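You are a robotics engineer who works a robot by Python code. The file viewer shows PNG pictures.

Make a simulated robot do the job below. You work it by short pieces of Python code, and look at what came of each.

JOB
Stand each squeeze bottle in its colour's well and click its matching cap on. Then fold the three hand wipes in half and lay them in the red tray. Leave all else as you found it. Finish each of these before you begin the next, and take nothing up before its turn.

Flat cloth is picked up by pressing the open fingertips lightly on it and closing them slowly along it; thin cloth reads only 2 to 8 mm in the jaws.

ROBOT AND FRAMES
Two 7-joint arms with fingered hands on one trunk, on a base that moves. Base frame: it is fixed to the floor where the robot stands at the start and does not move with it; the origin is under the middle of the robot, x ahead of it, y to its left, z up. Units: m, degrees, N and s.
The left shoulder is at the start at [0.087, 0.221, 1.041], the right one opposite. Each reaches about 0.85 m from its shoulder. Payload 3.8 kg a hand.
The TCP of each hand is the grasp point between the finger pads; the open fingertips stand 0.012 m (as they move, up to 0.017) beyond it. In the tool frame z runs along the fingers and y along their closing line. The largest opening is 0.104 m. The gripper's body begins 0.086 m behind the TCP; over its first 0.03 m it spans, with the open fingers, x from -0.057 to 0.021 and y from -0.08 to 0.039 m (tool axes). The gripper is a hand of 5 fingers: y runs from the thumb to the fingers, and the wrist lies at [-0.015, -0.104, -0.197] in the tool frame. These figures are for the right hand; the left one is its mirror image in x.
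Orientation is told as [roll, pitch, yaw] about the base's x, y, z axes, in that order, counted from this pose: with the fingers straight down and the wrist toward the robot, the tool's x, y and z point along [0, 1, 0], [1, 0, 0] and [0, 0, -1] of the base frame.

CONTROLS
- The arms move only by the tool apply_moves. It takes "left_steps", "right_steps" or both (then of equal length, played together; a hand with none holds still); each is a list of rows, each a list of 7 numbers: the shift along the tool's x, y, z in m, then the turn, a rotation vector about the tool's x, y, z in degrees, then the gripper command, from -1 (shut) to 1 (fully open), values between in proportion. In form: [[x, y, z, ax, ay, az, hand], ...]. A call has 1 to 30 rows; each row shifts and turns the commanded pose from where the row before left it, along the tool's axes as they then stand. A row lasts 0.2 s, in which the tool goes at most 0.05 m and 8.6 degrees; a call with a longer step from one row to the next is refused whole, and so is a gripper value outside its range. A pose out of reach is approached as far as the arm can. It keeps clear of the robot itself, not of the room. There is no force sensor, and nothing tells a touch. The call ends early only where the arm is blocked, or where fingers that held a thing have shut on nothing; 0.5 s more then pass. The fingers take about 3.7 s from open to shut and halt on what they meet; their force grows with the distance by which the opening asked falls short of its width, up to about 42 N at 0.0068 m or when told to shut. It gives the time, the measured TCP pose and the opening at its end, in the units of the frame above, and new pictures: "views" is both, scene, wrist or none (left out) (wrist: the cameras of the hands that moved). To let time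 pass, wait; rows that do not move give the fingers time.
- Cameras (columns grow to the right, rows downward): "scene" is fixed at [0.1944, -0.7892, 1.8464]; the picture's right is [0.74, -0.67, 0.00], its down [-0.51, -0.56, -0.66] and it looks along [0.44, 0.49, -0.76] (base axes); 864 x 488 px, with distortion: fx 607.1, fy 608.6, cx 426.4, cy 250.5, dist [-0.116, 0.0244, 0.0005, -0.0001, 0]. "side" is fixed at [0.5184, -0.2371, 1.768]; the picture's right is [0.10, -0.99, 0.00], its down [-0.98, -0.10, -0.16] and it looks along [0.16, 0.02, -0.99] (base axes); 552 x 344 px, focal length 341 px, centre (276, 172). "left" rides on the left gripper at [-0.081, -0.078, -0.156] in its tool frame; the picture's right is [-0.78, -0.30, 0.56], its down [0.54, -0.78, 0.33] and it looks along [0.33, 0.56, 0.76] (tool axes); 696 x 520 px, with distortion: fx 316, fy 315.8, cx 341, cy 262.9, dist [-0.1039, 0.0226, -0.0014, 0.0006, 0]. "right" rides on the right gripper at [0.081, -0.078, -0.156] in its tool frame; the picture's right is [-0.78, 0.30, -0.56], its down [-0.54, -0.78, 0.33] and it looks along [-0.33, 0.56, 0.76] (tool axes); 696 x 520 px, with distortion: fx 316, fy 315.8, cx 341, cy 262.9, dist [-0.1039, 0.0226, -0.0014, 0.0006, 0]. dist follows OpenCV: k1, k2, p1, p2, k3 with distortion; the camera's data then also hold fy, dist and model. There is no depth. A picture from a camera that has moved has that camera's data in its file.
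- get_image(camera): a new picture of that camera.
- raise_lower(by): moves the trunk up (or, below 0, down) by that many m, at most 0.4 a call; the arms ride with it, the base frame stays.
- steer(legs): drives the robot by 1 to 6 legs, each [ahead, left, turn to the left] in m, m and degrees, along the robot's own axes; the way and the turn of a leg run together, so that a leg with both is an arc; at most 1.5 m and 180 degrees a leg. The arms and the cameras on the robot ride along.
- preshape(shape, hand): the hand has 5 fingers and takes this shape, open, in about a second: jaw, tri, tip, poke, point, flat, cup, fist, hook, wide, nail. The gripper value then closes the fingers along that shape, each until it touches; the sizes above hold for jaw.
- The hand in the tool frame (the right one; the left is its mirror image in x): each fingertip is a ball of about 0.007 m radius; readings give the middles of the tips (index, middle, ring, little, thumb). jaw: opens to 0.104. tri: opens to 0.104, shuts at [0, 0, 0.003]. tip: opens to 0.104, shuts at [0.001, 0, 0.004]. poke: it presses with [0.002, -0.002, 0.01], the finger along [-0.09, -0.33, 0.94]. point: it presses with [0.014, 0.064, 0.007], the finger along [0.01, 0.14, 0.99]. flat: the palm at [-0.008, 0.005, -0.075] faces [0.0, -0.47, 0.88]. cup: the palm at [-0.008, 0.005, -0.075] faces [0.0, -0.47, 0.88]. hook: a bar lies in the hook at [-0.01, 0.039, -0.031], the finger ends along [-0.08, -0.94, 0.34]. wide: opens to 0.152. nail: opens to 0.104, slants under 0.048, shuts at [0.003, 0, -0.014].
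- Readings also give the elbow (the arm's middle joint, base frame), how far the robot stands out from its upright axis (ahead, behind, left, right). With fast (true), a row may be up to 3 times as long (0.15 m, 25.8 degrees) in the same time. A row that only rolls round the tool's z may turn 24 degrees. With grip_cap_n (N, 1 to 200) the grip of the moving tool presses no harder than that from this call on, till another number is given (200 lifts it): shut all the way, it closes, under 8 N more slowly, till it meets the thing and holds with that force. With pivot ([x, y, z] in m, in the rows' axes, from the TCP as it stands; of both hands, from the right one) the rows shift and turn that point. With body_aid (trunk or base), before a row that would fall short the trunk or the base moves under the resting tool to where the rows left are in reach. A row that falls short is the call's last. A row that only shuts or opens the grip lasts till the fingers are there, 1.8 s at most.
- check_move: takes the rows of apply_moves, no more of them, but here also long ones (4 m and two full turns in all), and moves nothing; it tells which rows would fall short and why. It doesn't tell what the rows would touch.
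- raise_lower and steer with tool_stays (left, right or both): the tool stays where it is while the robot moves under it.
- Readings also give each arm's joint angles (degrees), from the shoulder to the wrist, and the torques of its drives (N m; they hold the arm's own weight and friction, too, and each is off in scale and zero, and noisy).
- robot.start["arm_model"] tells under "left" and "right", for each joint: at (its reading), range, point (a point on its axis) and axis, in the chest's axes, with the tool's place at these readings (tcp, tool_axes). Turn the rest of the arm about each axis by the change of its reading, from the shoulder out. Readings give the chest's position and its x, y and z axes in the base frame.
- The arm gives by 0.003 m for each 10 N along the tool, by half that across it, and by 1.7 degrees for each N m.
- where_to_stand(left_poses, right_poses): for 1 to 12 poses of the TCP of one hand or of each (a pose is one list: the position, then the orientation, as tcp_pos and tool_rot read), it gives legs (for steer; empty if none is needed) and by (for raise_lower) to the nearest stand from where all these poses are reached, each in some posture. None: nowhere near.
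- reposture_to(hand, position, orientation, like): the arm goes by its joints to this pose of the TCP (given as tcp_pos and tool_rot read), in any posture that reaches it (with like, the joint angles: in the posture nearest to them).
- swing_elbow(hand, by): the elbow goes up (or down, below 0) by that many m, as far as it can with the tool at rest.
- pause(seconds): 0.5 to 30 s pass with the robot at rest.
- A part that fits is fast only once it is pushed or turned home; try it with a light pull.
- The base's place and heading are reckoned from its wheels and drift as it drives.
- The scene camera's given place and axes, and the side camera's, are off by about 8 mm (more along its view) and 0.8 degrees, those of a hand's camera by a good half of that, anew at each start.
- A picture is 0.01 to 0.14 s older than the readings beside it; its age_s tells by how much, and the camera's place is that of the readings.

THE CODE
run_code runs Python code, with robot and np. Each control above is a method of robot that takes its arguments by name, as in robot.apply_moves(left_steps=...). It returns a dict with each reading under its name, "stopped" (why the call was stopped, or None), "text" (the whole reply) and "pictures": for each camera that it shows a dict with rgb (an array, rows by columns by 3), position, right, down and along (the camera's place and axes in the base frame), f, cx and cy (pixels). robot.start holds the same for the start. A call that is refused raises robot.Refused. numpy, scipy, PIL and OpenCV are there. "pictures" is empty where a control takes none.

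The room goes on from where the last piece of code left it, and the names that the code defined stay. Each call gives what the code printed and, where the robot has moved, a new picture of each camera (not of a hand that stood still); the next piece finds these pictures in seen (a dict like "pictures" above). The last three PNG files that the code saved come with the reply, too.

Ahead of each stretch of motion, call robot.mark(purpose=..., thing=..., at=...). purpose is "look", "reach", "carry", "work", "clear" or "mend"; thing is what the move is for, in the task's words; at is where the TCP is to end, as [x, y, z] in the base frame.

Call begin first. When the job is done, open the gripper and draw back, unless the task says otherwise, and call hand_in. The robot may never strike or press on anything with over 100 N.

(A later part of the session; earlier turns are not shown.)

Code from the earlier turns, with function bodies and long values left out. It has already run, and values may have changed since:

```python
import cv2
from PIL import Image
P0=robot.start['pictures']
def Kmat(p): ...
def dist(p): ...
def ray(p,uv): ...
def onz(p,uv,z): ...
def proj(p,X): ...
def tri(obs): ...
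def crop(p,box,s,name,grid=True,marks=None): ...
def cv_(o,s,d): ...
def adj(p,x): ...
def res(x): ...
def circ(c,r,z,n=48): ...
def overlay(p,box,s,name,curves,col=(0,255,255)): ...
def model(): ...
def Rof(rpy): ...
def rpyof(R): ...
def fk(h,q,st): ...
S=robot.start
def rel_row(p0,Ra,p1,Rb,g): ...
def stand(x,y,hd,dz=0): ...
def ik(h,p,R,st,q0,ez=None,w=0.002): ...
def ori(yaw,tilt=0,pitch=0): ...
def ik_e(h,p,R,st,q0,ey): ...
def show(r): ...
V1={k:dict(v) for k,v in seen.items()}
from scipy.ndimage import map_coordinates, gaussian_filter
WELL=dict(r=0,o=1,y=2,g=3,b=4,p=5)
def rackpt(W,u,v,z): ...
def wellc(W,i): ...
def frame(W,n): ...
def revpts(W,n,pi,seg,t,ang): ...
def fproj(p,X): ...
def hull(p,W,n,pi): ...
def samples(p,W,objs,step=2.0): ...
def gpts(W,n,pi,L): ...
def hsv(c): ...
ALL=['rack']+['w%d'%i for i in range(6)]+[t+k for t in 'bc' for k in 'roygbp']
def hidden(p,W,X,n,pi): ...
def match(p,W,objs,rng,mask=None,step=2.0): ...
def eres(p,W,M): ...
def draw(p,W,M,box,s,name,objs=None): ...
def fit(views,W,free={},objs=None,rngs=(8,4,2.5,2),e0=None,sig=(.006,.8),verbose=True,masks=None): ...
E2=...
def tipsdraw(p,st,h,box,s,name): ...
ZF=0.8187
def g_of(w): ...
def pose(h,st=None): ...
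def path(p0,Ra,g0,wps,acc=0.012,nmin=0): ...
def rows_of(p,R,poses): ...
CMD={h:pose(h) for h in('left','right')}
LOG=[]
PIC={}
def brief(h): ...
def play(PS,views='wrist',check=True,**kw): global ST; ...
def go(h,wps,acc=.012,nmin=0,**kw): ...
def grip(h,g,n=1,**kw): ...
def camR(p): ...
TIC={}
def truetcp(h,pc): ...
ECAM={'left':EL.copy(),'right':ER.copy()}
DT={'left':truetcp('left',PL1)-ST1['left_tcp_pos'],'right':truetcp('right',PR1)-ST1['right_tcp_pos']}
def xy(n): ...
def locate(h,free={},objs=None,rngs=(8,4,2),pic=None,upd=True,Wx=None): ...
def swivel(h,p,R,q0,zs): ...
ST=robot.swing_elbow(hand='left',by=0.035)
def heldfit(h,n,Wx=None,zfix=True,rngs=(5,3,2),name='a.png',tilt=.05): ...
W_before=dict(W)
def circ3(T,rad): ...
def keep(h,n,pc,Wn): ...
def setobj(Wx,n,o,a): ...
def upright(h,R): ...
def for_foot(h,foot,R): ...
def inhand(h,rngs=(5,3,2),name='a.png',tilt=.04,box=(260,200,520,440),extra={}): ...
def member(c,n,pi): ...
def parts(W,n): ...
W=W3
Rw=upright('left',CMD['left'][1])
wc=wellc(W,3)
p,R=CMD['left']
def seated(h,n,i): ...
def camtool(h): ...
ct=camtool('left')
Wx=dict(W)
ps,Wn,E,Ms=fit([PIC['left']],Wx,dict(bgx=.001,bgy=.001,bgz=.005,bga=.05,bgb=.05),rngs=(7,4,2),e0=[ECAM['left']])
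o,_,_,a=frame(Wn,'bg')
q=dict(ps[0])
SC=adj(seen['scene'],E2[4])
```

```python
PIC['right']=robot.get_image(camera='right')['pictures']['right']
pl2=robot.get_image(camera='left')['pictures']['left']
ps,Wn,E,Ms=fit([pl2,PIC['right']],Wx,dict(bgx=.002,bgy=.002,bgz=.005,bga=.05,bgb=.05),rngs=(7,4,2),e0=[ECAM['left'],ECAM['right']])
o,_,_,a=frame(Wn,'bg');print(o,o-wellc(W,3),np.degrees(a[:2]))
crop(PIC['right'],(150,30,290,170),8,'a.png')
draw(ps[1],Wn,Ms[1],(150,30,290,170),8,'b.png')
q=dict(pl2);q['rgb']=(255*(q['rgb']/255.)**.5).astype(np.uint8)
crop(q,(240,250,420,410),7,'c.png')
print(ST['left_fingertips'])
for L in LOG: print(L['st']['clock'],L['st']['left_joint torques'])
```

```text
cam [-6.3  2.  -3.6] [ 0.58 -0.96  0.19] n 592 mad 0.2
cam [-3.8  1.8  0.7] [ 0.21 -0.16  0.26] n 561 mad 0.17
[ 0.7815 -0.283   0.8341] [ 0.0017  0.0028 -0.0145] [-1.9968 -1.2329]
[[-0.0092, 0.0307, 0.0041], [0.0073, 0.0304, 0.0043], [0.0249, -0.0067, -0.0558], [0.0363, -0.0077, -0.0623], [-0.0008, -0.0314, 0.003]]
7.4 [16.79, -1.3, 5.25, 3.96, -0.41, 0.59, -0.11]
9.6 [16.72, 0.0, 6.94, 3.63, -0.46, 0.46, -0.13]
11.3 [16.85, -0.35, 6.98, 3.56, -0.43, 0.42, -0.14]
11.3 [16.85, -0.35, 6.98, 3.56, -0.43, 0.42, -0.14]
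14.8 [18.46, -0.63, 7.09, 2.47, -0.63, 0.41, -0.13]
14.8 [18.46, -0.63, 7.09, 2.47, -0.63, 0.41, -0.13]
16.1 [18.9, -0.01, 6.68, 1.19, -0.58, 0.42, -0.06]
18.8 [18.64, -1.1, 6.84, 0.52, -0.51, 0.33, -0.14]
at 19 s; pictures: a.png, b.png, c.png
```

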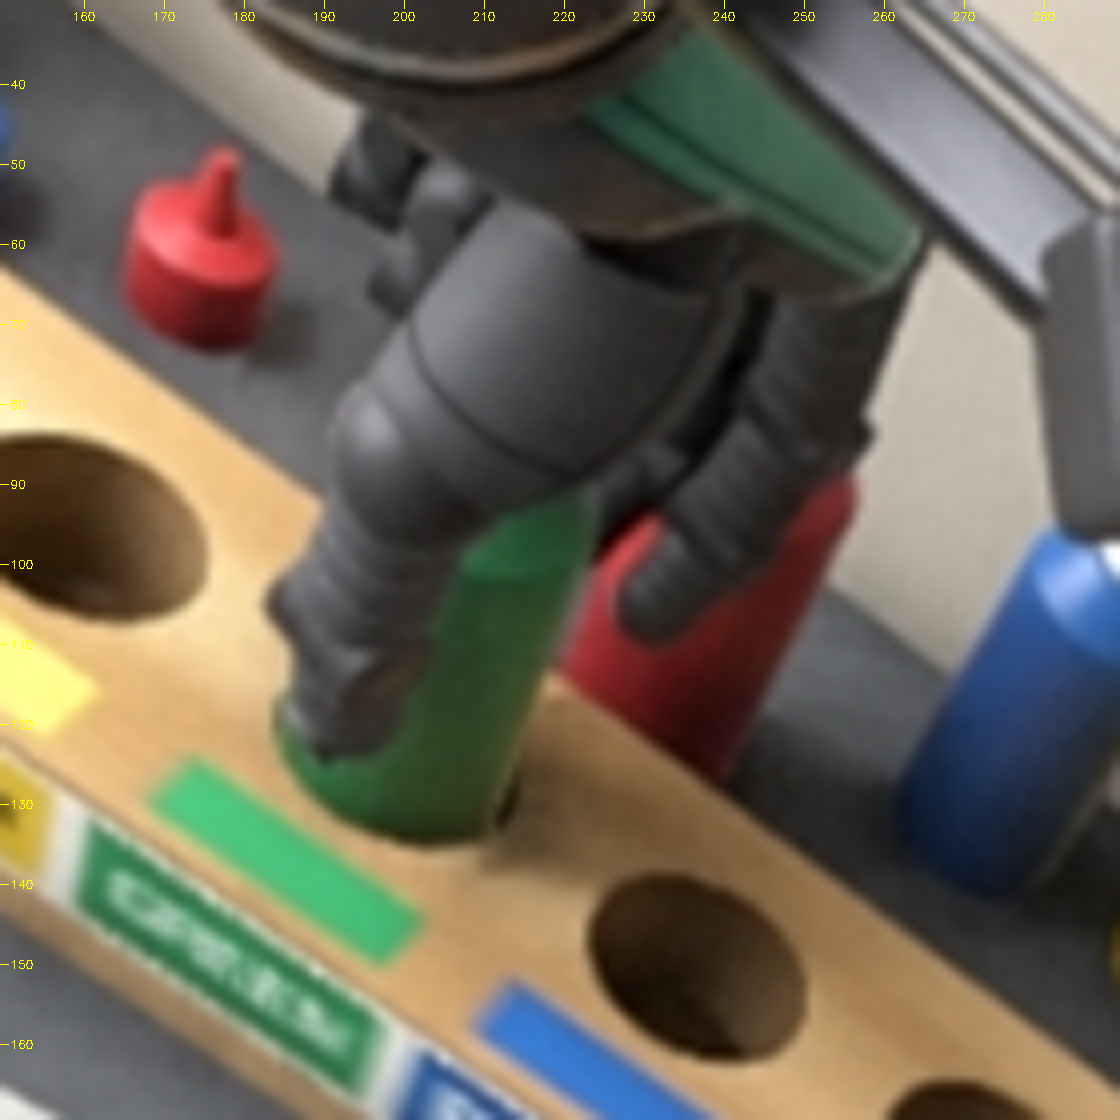

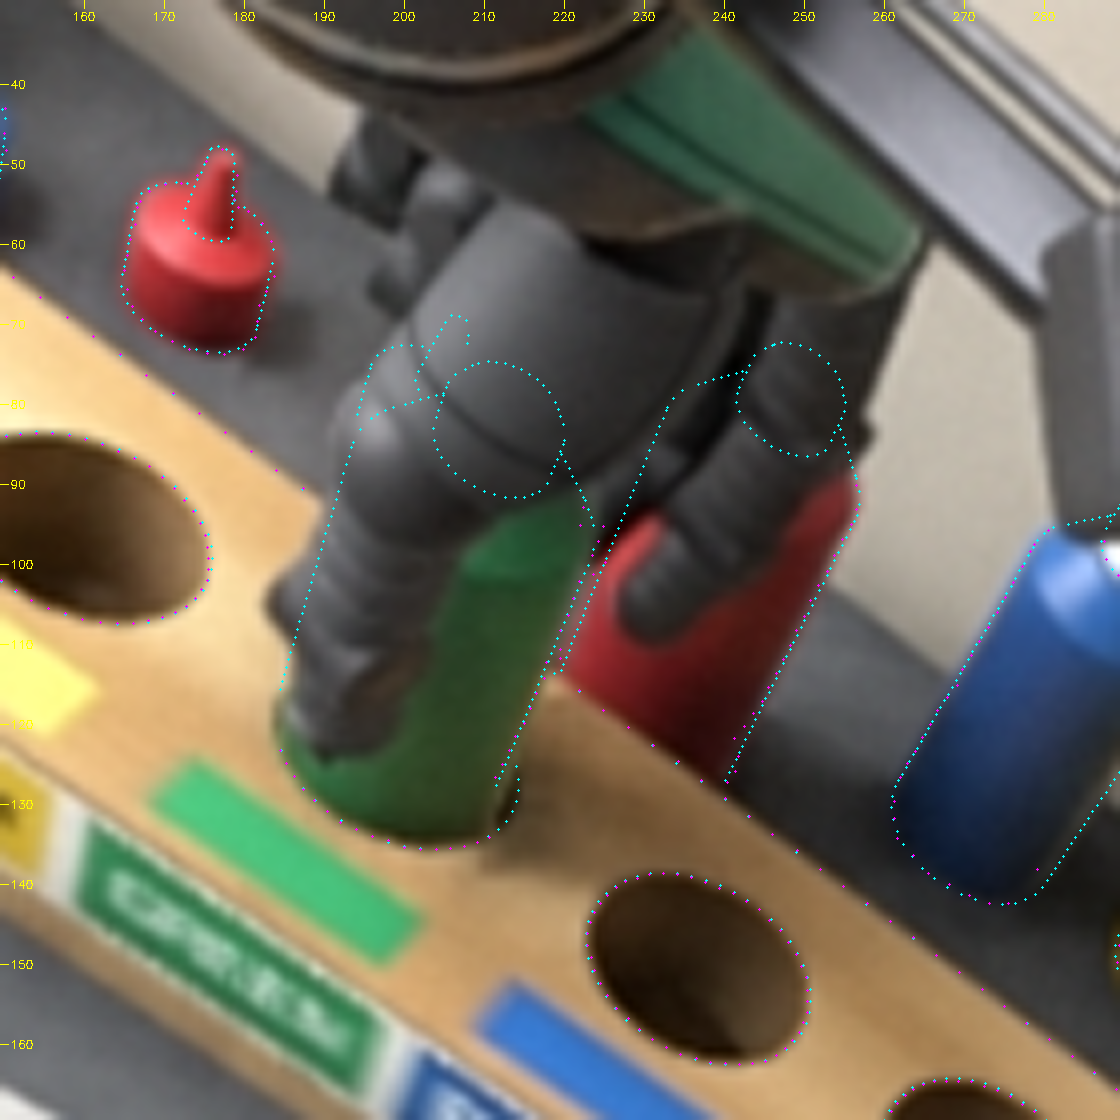

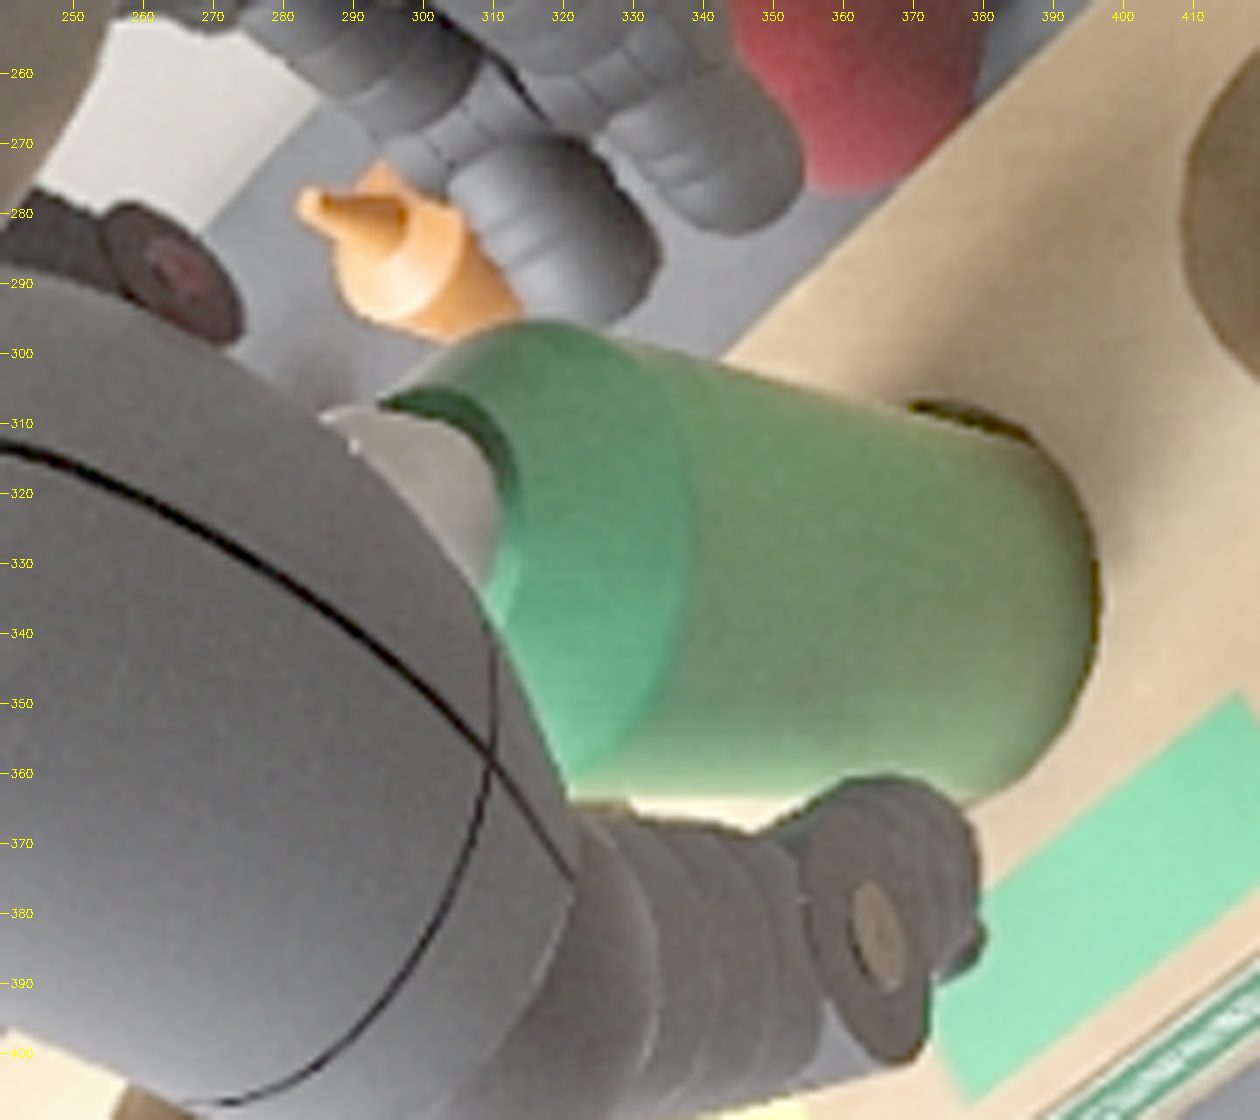

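```python
PLc,PRc=ps
X,e=tri([(PLc,(343.8,272.3)),(PRc,(231.8,104.2))]);print(X,e)
tt=truetcp('left',PLc);R=Rof(ST['left_tool_rot']);T=np.array(ST['left_fingertips'])@R.T+tt
print('model index',T[0],'diff',((X-T[0])*1000).round(1),proj(PRc,T).round(1))
cs=[]
for t in T:
    d=t-PRc['position'];d/=np.linalg.norm(d);e1=np.cross(d,[0,0,1]);e1/=np.linalg.norm(e1);e2=np.cross(d,e1)
    a=np.linspace(0,2*np.pi,40)[:,None];cs.append(t+.007*(np.cos(a)*e1+np.sin(a)*e2))
overlay(PRc,(170,40,270,140),10,'a.png',cs)
print('tcp - well',((tt-wellc(W,3))*1000).round(1))
for nm,p in(('V1 left',V1['left']),('L0',LOG[0]['pic'])): pass
q=dict(LOG[0]['pic']);q['rgb']=(255*(q['rgb']/255.)**.7).astype(np.uint8);crop(q,(560,20,696,170),7,'b.png')
q=dict(V1['right']);q['rgb']=(255*(q['rgb']/255.)**.5).astype(np.uint8);crop(q,(135,75,260,170),9,'c.png')
```

```text
[ 0.8048 -0.3089  0.8844] [array([-0.6,  0.2]), array([0.1, 0.3])]
model index [ 0.8078 -0.3089  0.8802] diff [-3.1  0.1  4.2] [[232.  105.6]
 [222.3  96.1]
 [207.5  55.1]
 [200.8  42.1]
 [193.9 117.7]]
tcp - well [ 0.6 -7.1 37.4]
at 19 s; pictures: a.png, b.png, c.png
```

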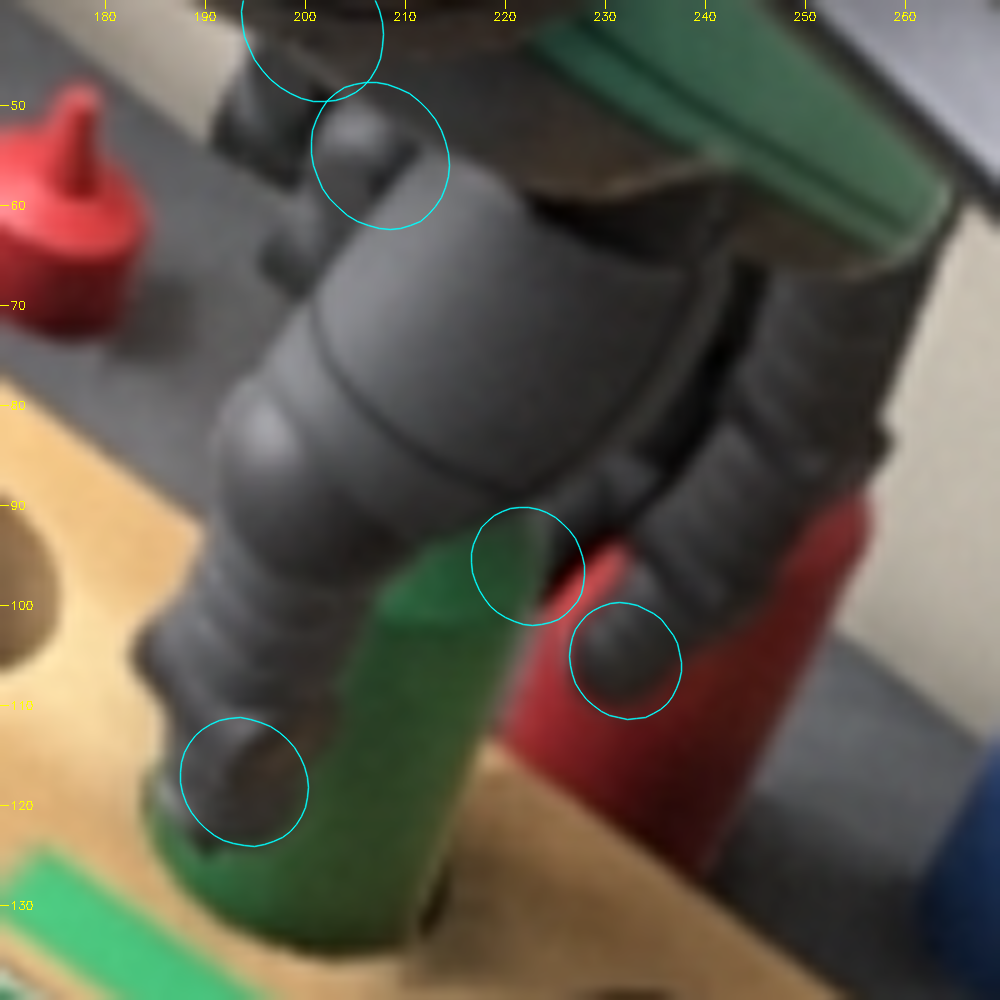

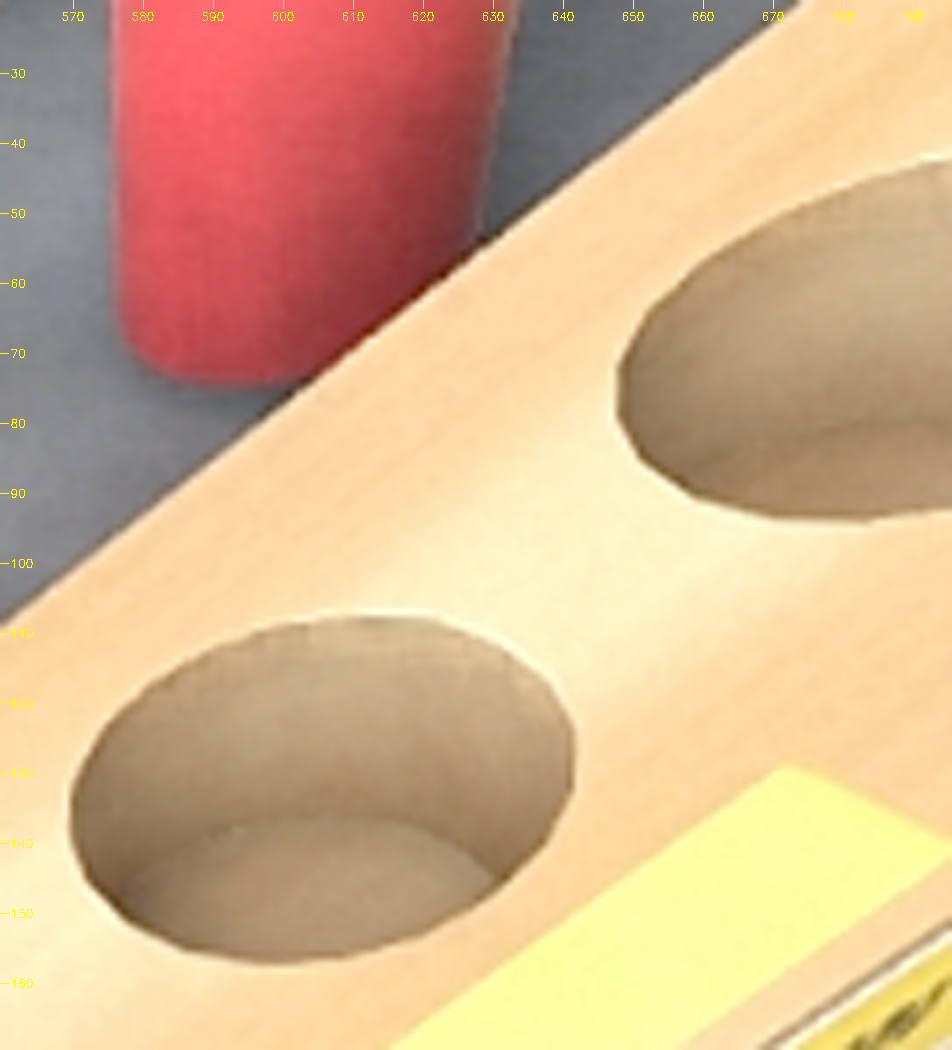

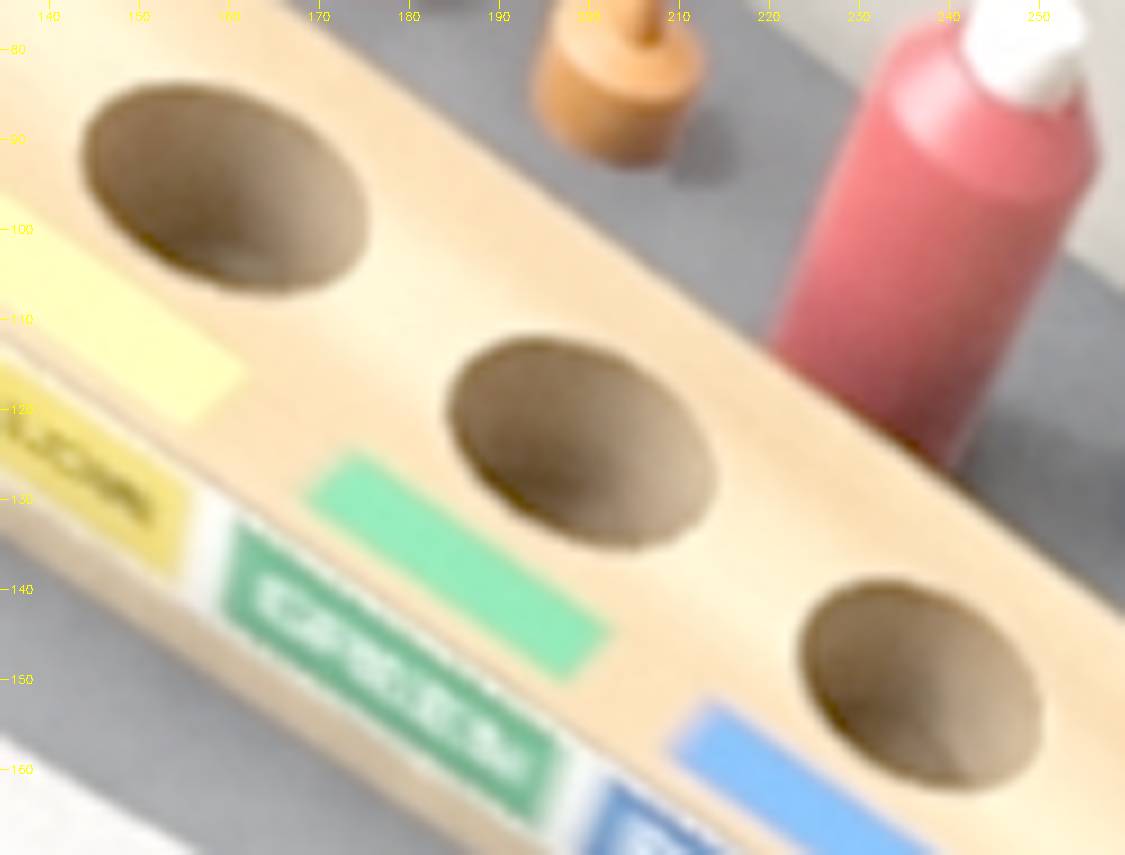

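```python
TIC['left']=TIC['left']+camR(PLc).T@np.array([-.0008,-.0003,.0012])
DT['left']=truetcp('left',PLc)-CMD['left'][0]
wc=wellc(W,3)
tg=np.r_[wc[:2]+[0,.0005],0.889]-DT['left']
robot.mark(purpose='mend',thing='green squeeze bottle, not yet down in its well',at=[float(v) for v in tg])
go('left',[(tg,ori(-14),g_of(.046),.005)])
W.update({k:Wn[k] for k in('bgx','bgy','bgz','bga','bgb')})
def twoview(n,rngs=(7,4,2)):
    PIC['right']=robot.get_image(camera='right')['pictures']['right']
    ps,Wn,E,Ms=fit([PIC['left'],PIC['right']],W,{n+'x':.002,n+'y':.002,n+'z':.005,n+'a':.03,n+'b':.03},rngs=rngs,e0=[ECAM['left'],ECAM['right']])
    o,_,_,a=frame(Wn,n);print('foot',o,((o-wellc(W,WELL[n[1]]))*1000).round(1),np.degrees(a[:2]))
    draw(ps[0],Wn,Ms[0],(260,240,440,400),6,'a.png');return ps,Wn
ps,Wn=twoview('bg')
```

```text
left tcp [0.7898, -0.2846, 0.8803] [0.1, 0.1, -13.9] w 0.0462 elbow [0.5681, 0.0482, 1.0541] q [107.6, -3.4, -87.1, 64.6, 58.7, -75.0, 61.4] lag [ 0.1 -1.1 -2. ] chest [0.224, -0.0935, 1.0539] t 20.2
cam [-6.1  1.  -3.4] [ 0.58 -0.87  0.18] n 643 mad 0.21
cam [-4.2  2.1  0.6] [ 0.19 -0.19  0.25] n 583 mad 0.18
foot [ 0.7819 -0.2836  0.8371] [  2.1   2.2 -11.5] [-2.3206 -0.4019]
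at 20 s; pictures: scene, left, side, a.png
```

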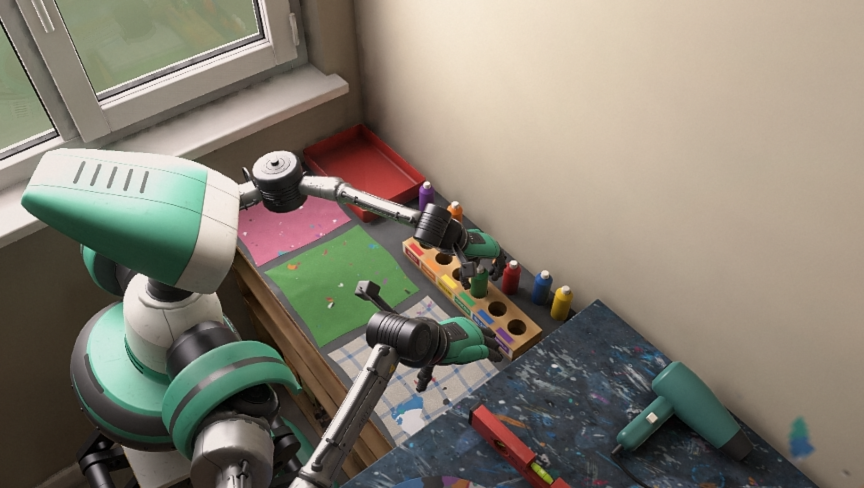

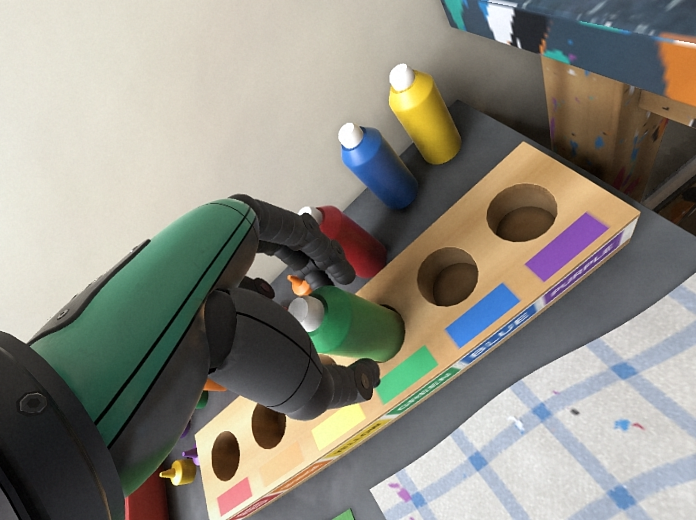

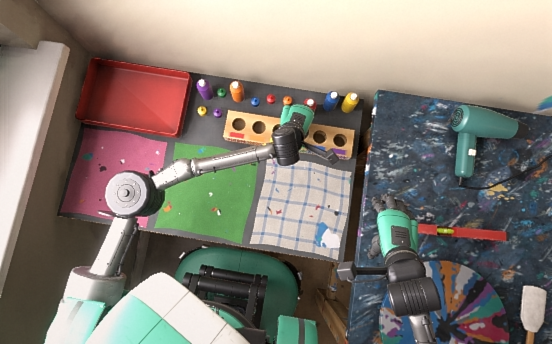

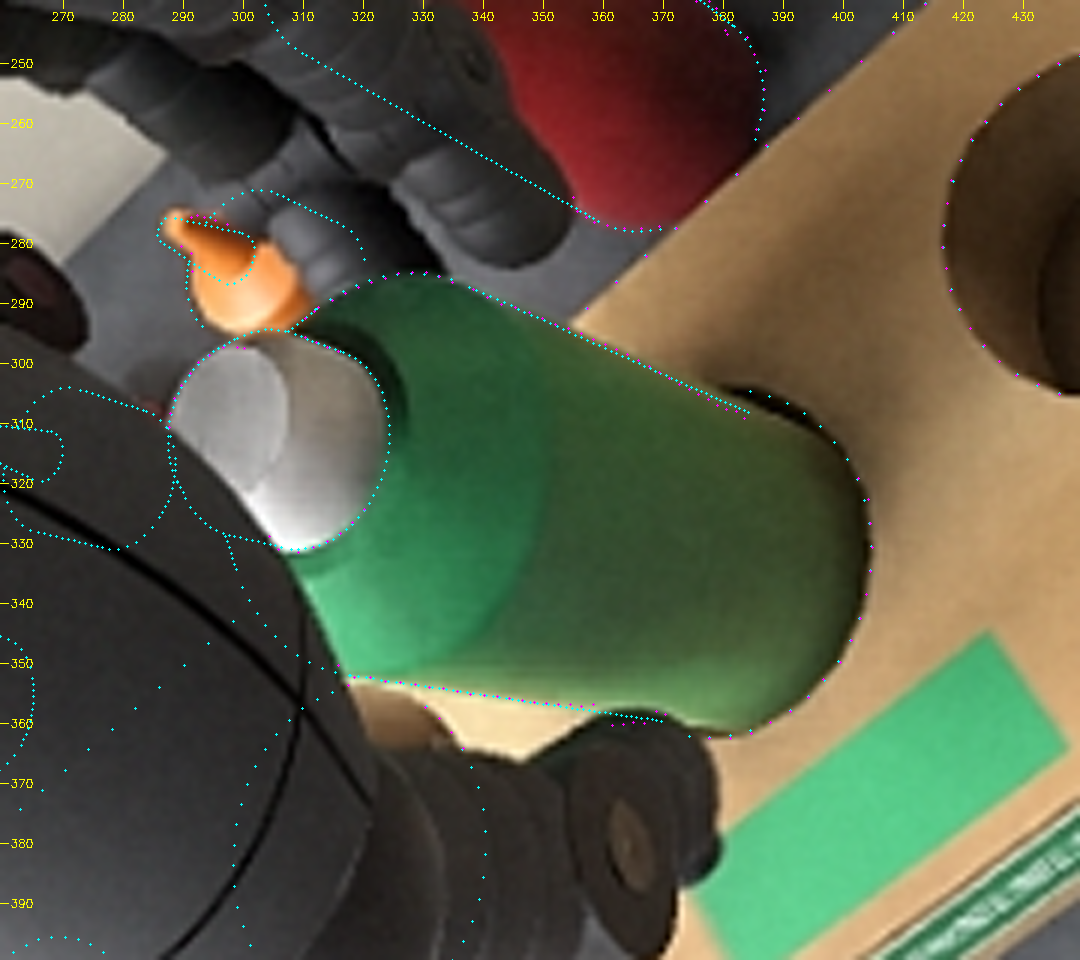

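```python
W.update({k:Wn[k] for k in('bgx','bgy','bgz','bga','bgb')})
grip('left',-1,grip_cap_n=10)
print(ST['left_fingertips'],circ3(ST['left_fingertips'],.0238),ST['left_joint torques'])
ps,Wn=twoview('bg');print('tcp-well',((truetcp('left',ps[0])-wc)*1000).round(1))
```

```text
left tcp [0.7897, -0.2845, 0.8802] [0.1, 0.1, -13.9] w 0.0296 elbow [0.5681, 0.0482, 1.0541] q [107.6, -3.4, -87.1, 64.6, 58.7, -75.0, 61.4] lag [ 0.  -1.  -2.1] chest [0.224, -0.0933, 1.0539] t 21.9
[[-0.0087, 0.0205, 0.004], [0.0093, 0.0214, 0.0037], [0.0251, -0.0068, -0.0597], [0.0361, -0.0081, -0.0661], [0.0005, -0.024, 0.0029]] (array([ 0.0016, -0.0007]), array([-0.0002, -0.0003, -0.0005])) [18.56, -0.83, 7.41, 0.08, -0.6, 0.24, -0.1]
cam [-6.2  1.5 -3.7] [ 0.53 -0.92  0.19] n 632 mad 0.21
cam [-4.   2.2  0.8] [ 0.19 -0.17  0.25] n 579 mad 0.18
foot [ 0.7824 -0.2827  0.8339] [  2.5   3.1 -14.7] [-3.3215 -2.0268]
tcp-well [-0.4 -0.1 40.3]
at 22 s; pictures: scene, left, side, a.png
```

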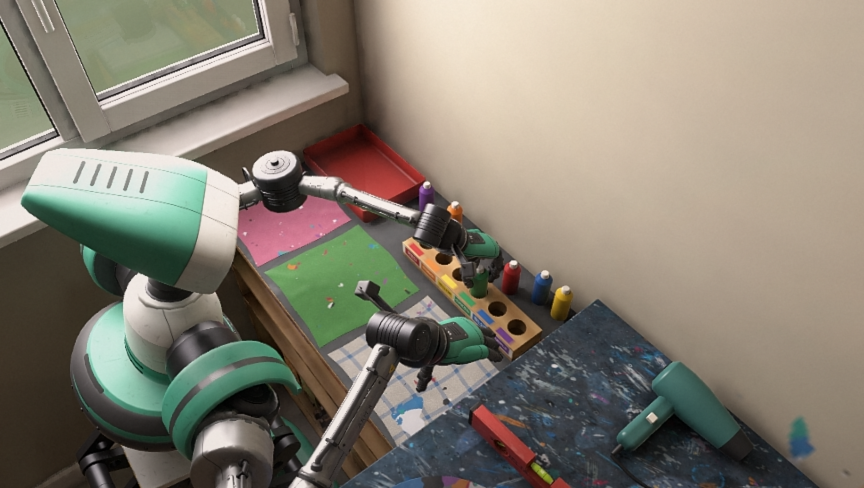

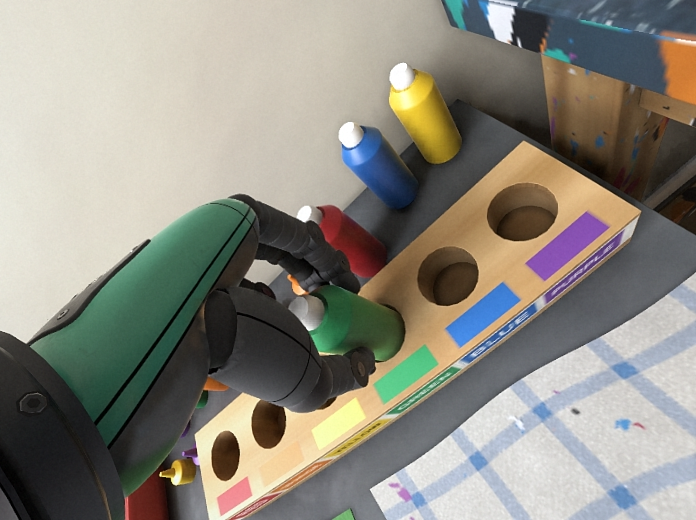

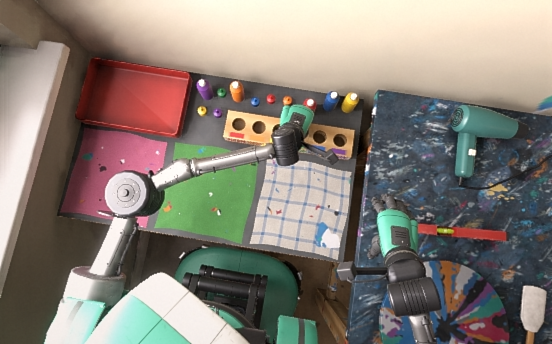

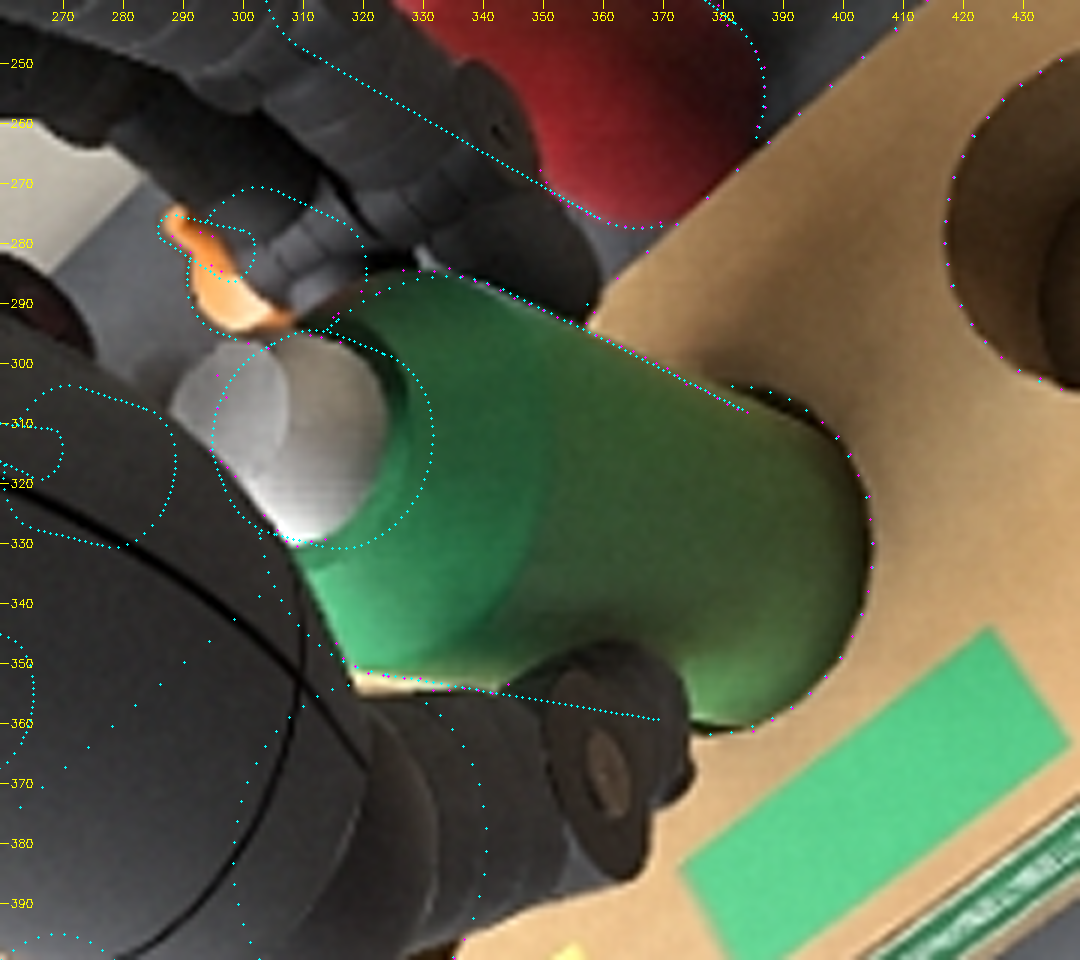

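```python
p,R=CMD['left']
go('left',[(p+[.0004,-.0008,.002],None,None,.002),(p+[.0008,-.0017,.001],None,None,.002),(p+[.0008,-.0017,-.008],None,None,.003)])
print(ST['left_fingertips'],circ3(ST['left_fingertips'],.0238),ST['left_joint torques'])
crop(PIC['left'],(260,240,440,400),6,'a.png')
```

```text
left tcp [0.7907, -0.2862, 0.8789] [0.0, -0.2, -13.9] w 0.0289 elbow [0.5671, 0.046, 1.052] q [107.2, -3.9, -87.0, 63.7, 58.2, -74.5, 61.2] lag [ 0.2 -1.   4.6] chest [0.2226, -0.0927, 1.0542] t 23.2
[[-0.0083, 0.0199, 0.0053], [0.0076, 0.0197, 0.0037], [0.0253, -0.0036, -0.0648], [0.0371, -0.0056, -0.0714], [0.0005, -0.024, 0.0029]] (array([-0.0015, -0.0018]), array([-0.0011, -0.0005, -0.0015])) [13.2, -0.75, 3.56, 0.37, 0.05, 0.08, -0.11]
at 23 s; pictures: scene, side, a.png
```

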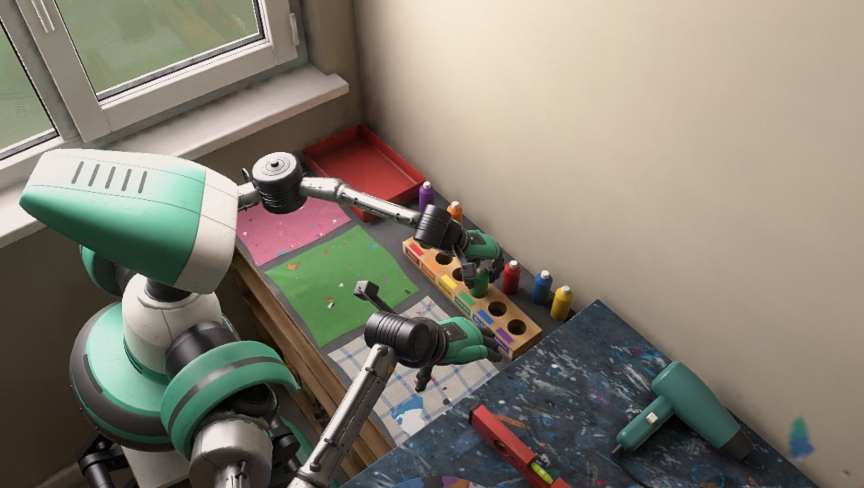

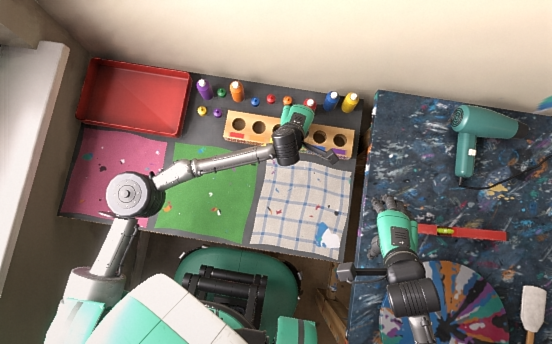

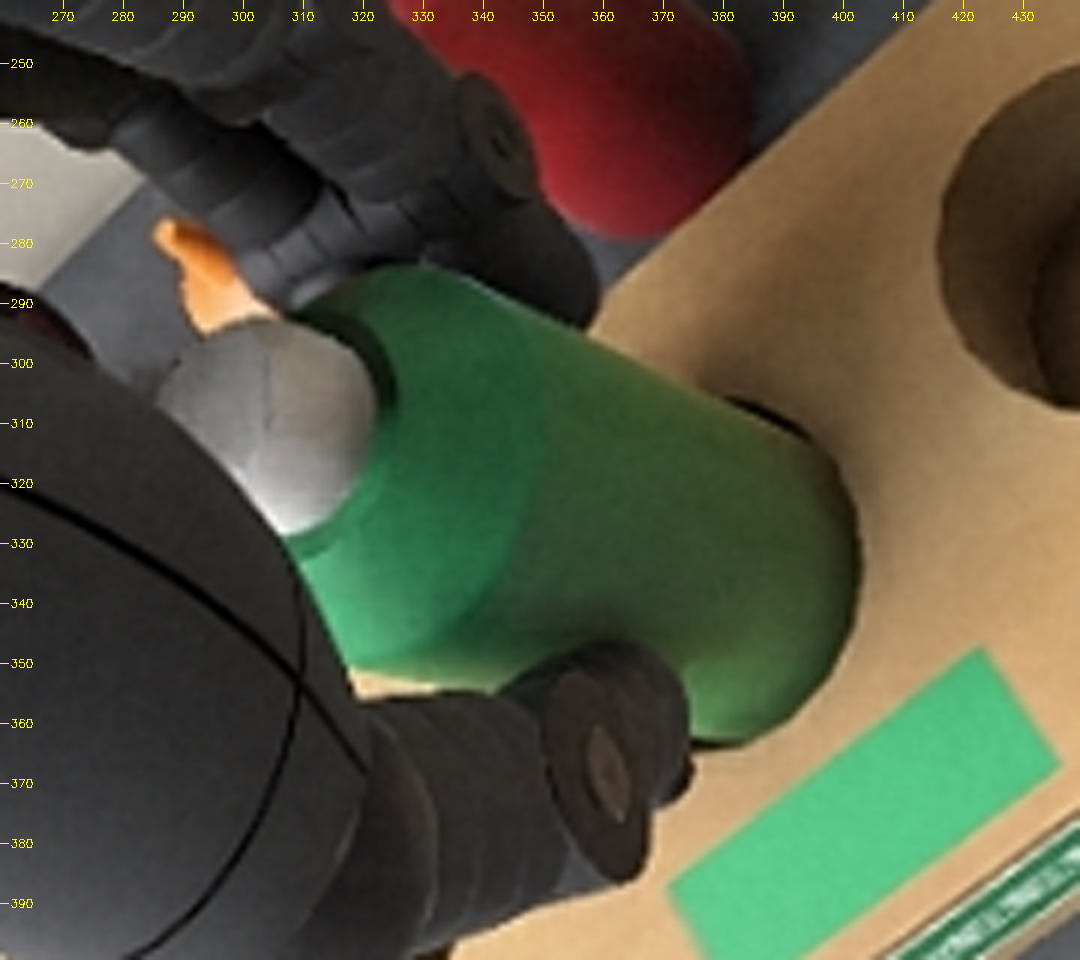

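```python
from scipy.optimize import minimize
def gradims(p,s):
    im=(p['rgb']/255.)**.7
    return np.stack([gaussian_filter(im,(s,s,0),order=(0,1,0)),gaussian_filter(im,(s,s,0),order=(1,0,0))],0)
def handmask(p,h,st=None):
    """rough mask of the thumb and palm in the hand picture"""
    m=np.zeros(p['rgb'].shape[:2],np.uint8);H=hsv(p['rgb'].astype(float))
    dark=((H[...,1]<.22)&(H[...,2]<.34)).astype(np.uint8)
    return cv2.erode(dark,np.ones((7,7),np.uint8))>0
def inner(p,Wx,n):
    """inner circles: (part, seg, angles)"""
    o,e1,e2,a=frame(Wx,n);d=p['position']-o;a0=np.arctan2(d@e2,d@e1)
    if n[0]=='b': return [(0,1,a0+np.linspace(-1.3,1.3,40)),(1,2,a0+np.linspace(-1.3,1.3,20))]
    return [(0,1,a0+np.linspace(-1.3,1.3,30))]
def edgeset(p,Wx,n,mask=None):
    G=samples(p,Wx,[n],1.5)
    for pi,seg,ang in inner(p,Wx,n):
        L=np.c_[np.full(len(ang),seg),0*ang,ang];d=fproj(p,gpts(Wx,n,pi,L+[0,0,.01]))-fproj(p,gpts(Wx,n,pi,L-[0,0,.01]))
        nr=np.c_[d[:,1],-d[:,0]];G.append([n,pi,L,nr/np.linalg.norm(nr,axis=1,keepdims=True)])
    out=[]
    for _,pi,L,nr in G:
        X=gpts(Wx,n,pi,L);ok=~hidden(p,Wx,X,n,pi);uv=fproj(p,X)
        if n[0]=='c' and pi==1: ok&=~((L[:,0]==0)&(L[:,1]==0))
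        if pi==0: ok&=L[:,0]<2
        ok&=(uv[:,0]>2)&(uv[:,0]<693)&(uv[:,1]>2)&(uv[:,1]<517)
        if mask is not None: ok&=~mask[np.clip(uv[:,1].round().astype(int),0,519),np.clip(uv[:,0].round().astype(int),0,695)]
        if ok.any(): out.append((pi,L[ok],nr[ok]))
    return out
def polymask(polys):
    m=np.zeros((520,696),np.uint8)
    for q in polys: cv2.fillPoly(m,[np.array(q,np.int32)],1)
    return m>0
def gfit(pcs,Wx,n,sig,masks=None,extra=None,scales=(2.5,1.2,.8)):
    keys=[n+k for k in sig];sc=np.array(list(sig.values()));x0=np.array([Wx[k] for k in keys]);x=np.zeros(len(keys));Wn=dict(Wx)
    for s in scales:
        Wn.update(zip(keys,x0+x*sc));ES=[edgeset(p,Wn,n,None if masks is None else masks[i]) for i,p in enumerate(pcs)];GI=[gradims(p,s) for p in pcs]
        def f(x):
            Wn.update(zip(keys,x0+x*sc));t=0
            for p,E,G in zip(pcs,ES,GI):
                uv=np.concatenate([fproj(p,gpts(Wn,n,pi,L)) for pi,L,nr in E]);nr=np.concatenate([e[2] for e in E])
                g=np.stack([sum(map_coordinates(G[k,...,c],[uv[:,1],uv[:,0]],order=1)*nr[:,k] for k in(0,1)) for c in range(3)],1)
                t+=np.sqrt(np.linalg.norm(g,axis=1)*s/.03+.05).sum()
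            return -t+.5*x@x+(extra(Wn) if extra else 0)
        x=minimize(f,x,method='Nelder-Mead',options=dict(initial_simplex=np.vstack([x,x+np.eye(len(x))*.3*s]),xatol=.01,fatol=.01,maxfev=500)).x
    Wn.update(zip(keys,x0+x*sc));return Wn
def gdraw(p,Wn,n,box,s,name,mask=None):
    q=dict(p);q['rgb']=(255*(p['rgb']/255.)**.7).astype(np.uint8);im=crop(q,box,s,name)
    for pi,L,nr in edgeset(p,Wn,n,mask):
        for u in (fproj(p,gpts(Wn,n,pi,L))-box[:2]+.5)*s: cv2.circle(im,(int(u[0]),int(u[1])),1,(0,255,255),-1)
    Image.fromarray(im).save(name)
pc,_,_=locate('left',objs=[o for o in ALL if o!='bg'])
mk=polymask([[(250,280),(287,304),(312,332),(321,354),(345,352),(365,344),(377,355),(380,400),(250,400)]])
Wx=dict(W);setobj(Wx,'bg',np.r_[wc[:2],.836],np.array([0,0,1.]))
Wn=gfit([pc],Wx,'bg',dict(x=.002,y=.002,z=.003,a=.05,b=.05),[mk]);o,_,_,a=frame(Wn,'bg');print('now',((o-wc)*1000).round(1),np.degrees(a[:2]),'axis at tcp',((o+a*.052-truetcp('left',pc))*1000).round(1))
gdraw(pc,Wn,'bg',(270,260,420,380),7,'a.png',mk)
# the same method on the bottle as it stood on the table
L=LOG[1];pcx=fit([L['pic']],W_before|{k:W[k] for k in W if not k.startswith('bg')},objs=[o for o in ALL if o!='bg'],e0=[L['E']],verbose=False)[0][0]
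Wx=dict(W);setobj(Wx,'bg',np.array([.7691,-.0319,W['zt']]),np.array([0,0,1.]))
Wt=gfit([pcx],Wx,'bg',dict(x=.002,y=.002,z=.003,a=.05,b=.05));o2,_,_,a2=frame(Wt,'bg');print('table',((o2-[.7691,-.0319,W['zt']])*1000).round(1),np.degrees(a2[:2]))
gdraw(pcx,Wt,'bg',(280,260,430,380),7,'b.png')
```

```text
cam [-6.   1.5 -3.5] [ 0.52 -0.85  0.2 ] n 568 mad 0.18
true tcp [ 0.7806 -0.2874  0.8874] d told [-10.1  -1.2   8.5] d cmd [-9.9 -2.2 13.1]
now [ -0.9  -0.8 -11.8] [1.1126 0.6821] axis at tcp [-0.7  1.5  1.3]
table [-0.5 -0.2  0.7] [ 0.2138 -0.0183]
at 23 s; pictures: a.png, b.png
```

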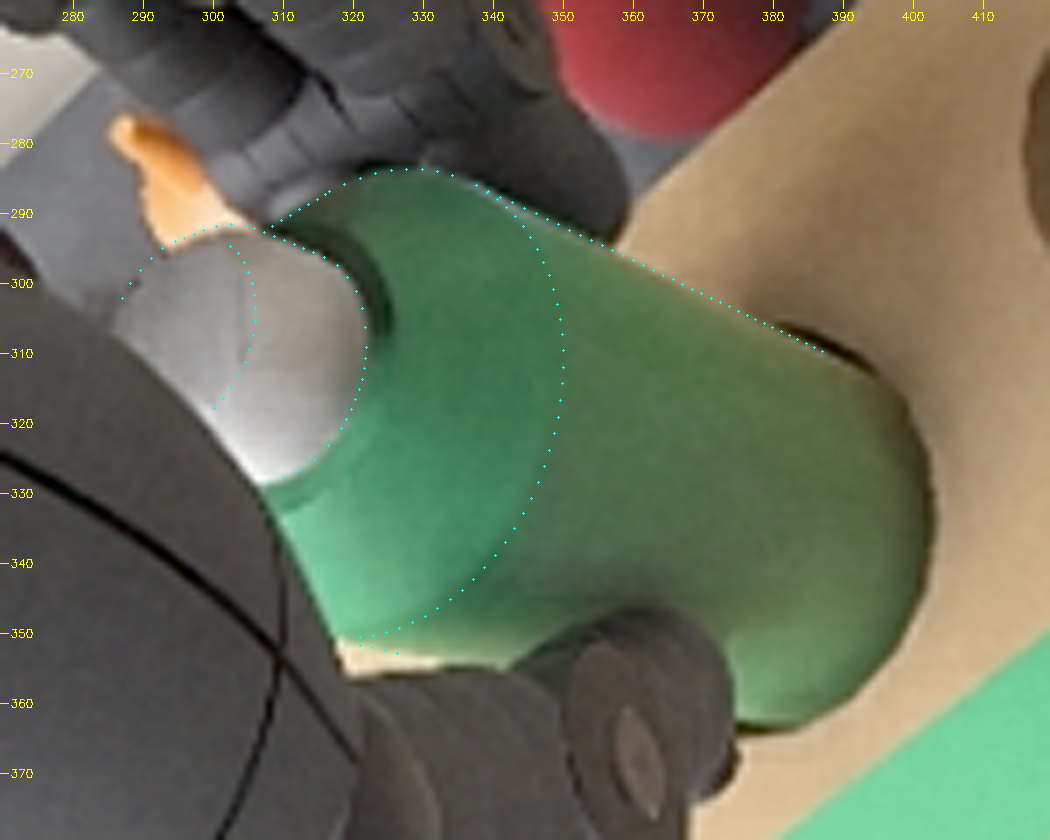

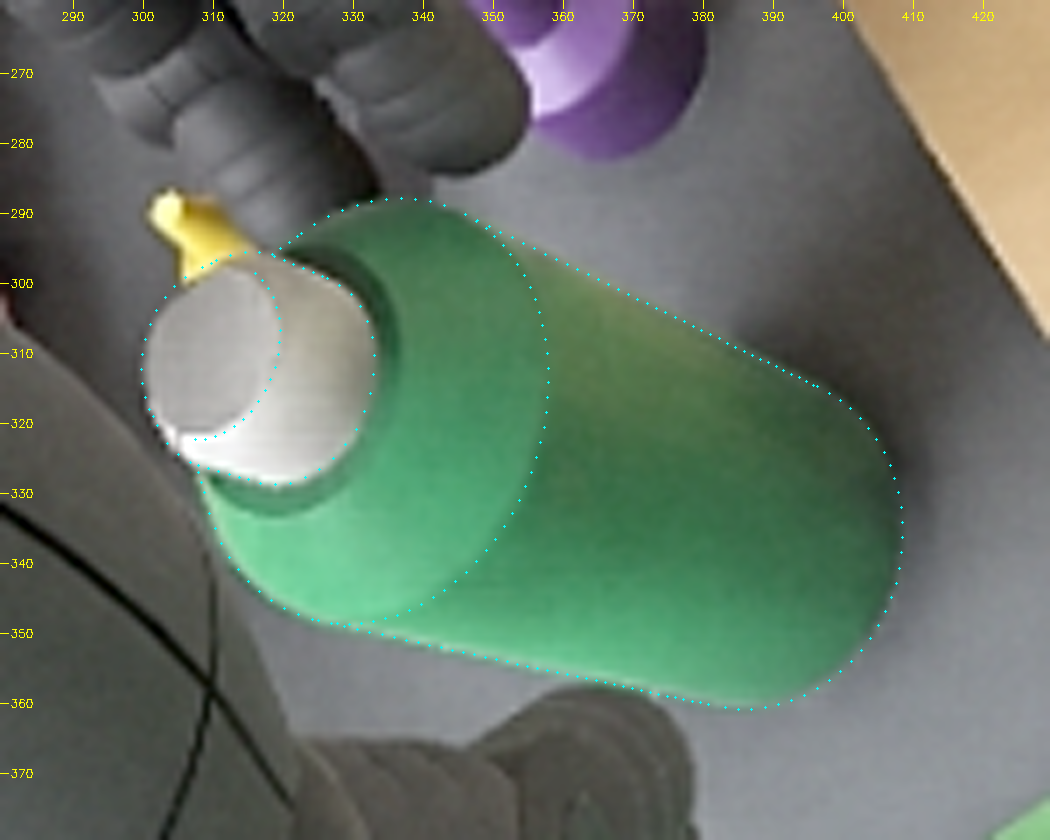

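```python
setobj(W,'bg',np.r_[wc[:2],.8365],np.array([0,0,1.]))
p,R=CMD['left']
tg=np.r_[xy('bp'),W['zt']+.058]-np.array([-.0095,-.0075,.0075])
robot.mark(purpose='clear',thing='green squeeze bottle',at=[float(v) for v in p+[0,0,.07]])
go('left',[(p+[0,0,.006],None,None,.004)],views=None)
grip('left',g_of(.048))
robot.mark(purpose='reach',thing='purple squeeze bottle',at=[float(v) for v in tg])
p,R=CMD['left'];Rg=ori(27)
go('left',[(p+[0,0,.075],None,g_of(.05),.025,.025),(tg+[-.015,-.005,.09],Rg,None,.04,.03),(tg+[-.004,0,.038],Rg,None,.012)])
pc,Wn,M=locate('left',free=dict(bpx=.001,bpy=.001));print(xy('bp'),Wn['bpx'],Wn['bpy'])
draw(pc,Wn,M,(250,150,696,450),2,'a.png')
```

```text
left tcp [0.791, -0.2863, 0.8793] [0.1, 0.0, -13.9] w 0.0285 elbow [0.567, 0.045, 1.0519] q [107.3, -3.9, -86.8, 63.7, 58.4, -74.9, 61.0] lag [ 0.5 -1.1 -1. ] chest [0.2238, -0.0931, 1.0537] t 23.8
left tcp [0.7913, -0.2865, 0.8784] [0.1, 0.1, -13.9] w 0.0477 elbow [0.567, 0.045, 1.0519] q [107.3, -4.0, -86.9, 63.6, 58.4, -74.8, 61.1] lag [ 0.8 -1.3 -1.9] chest [0.2242, -0.0933, 1.0538] t 25.4
left tcp [0.8908, -0.0024, 0.8956] [0.2, 0.0, 26.9] w 0.0496 elbow [0.5661, 0.1889, 1.067] q [111.0, 24.4, -90.0, 71.0, 57.6, -86.1, 77.6] lag [ 1.6 -1.4 -1.8] chest [0.2246, -0.0935, 1.0532] t 29.2
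cam [-8.5 -0.2 -3. ] [0.77 0.17 0.24] n 392 mad 0.27
true tcp [ 0.8803 -0.0082  0.9041] d told [-10.5  -5.8   8.5] d cmd [-9.  -7.3  6.7]
[ 0.8837 -0.0085] 0.8831425686175002 -0.008580488960723838
at 29 s; pictures: scene, left, side, a.png
```

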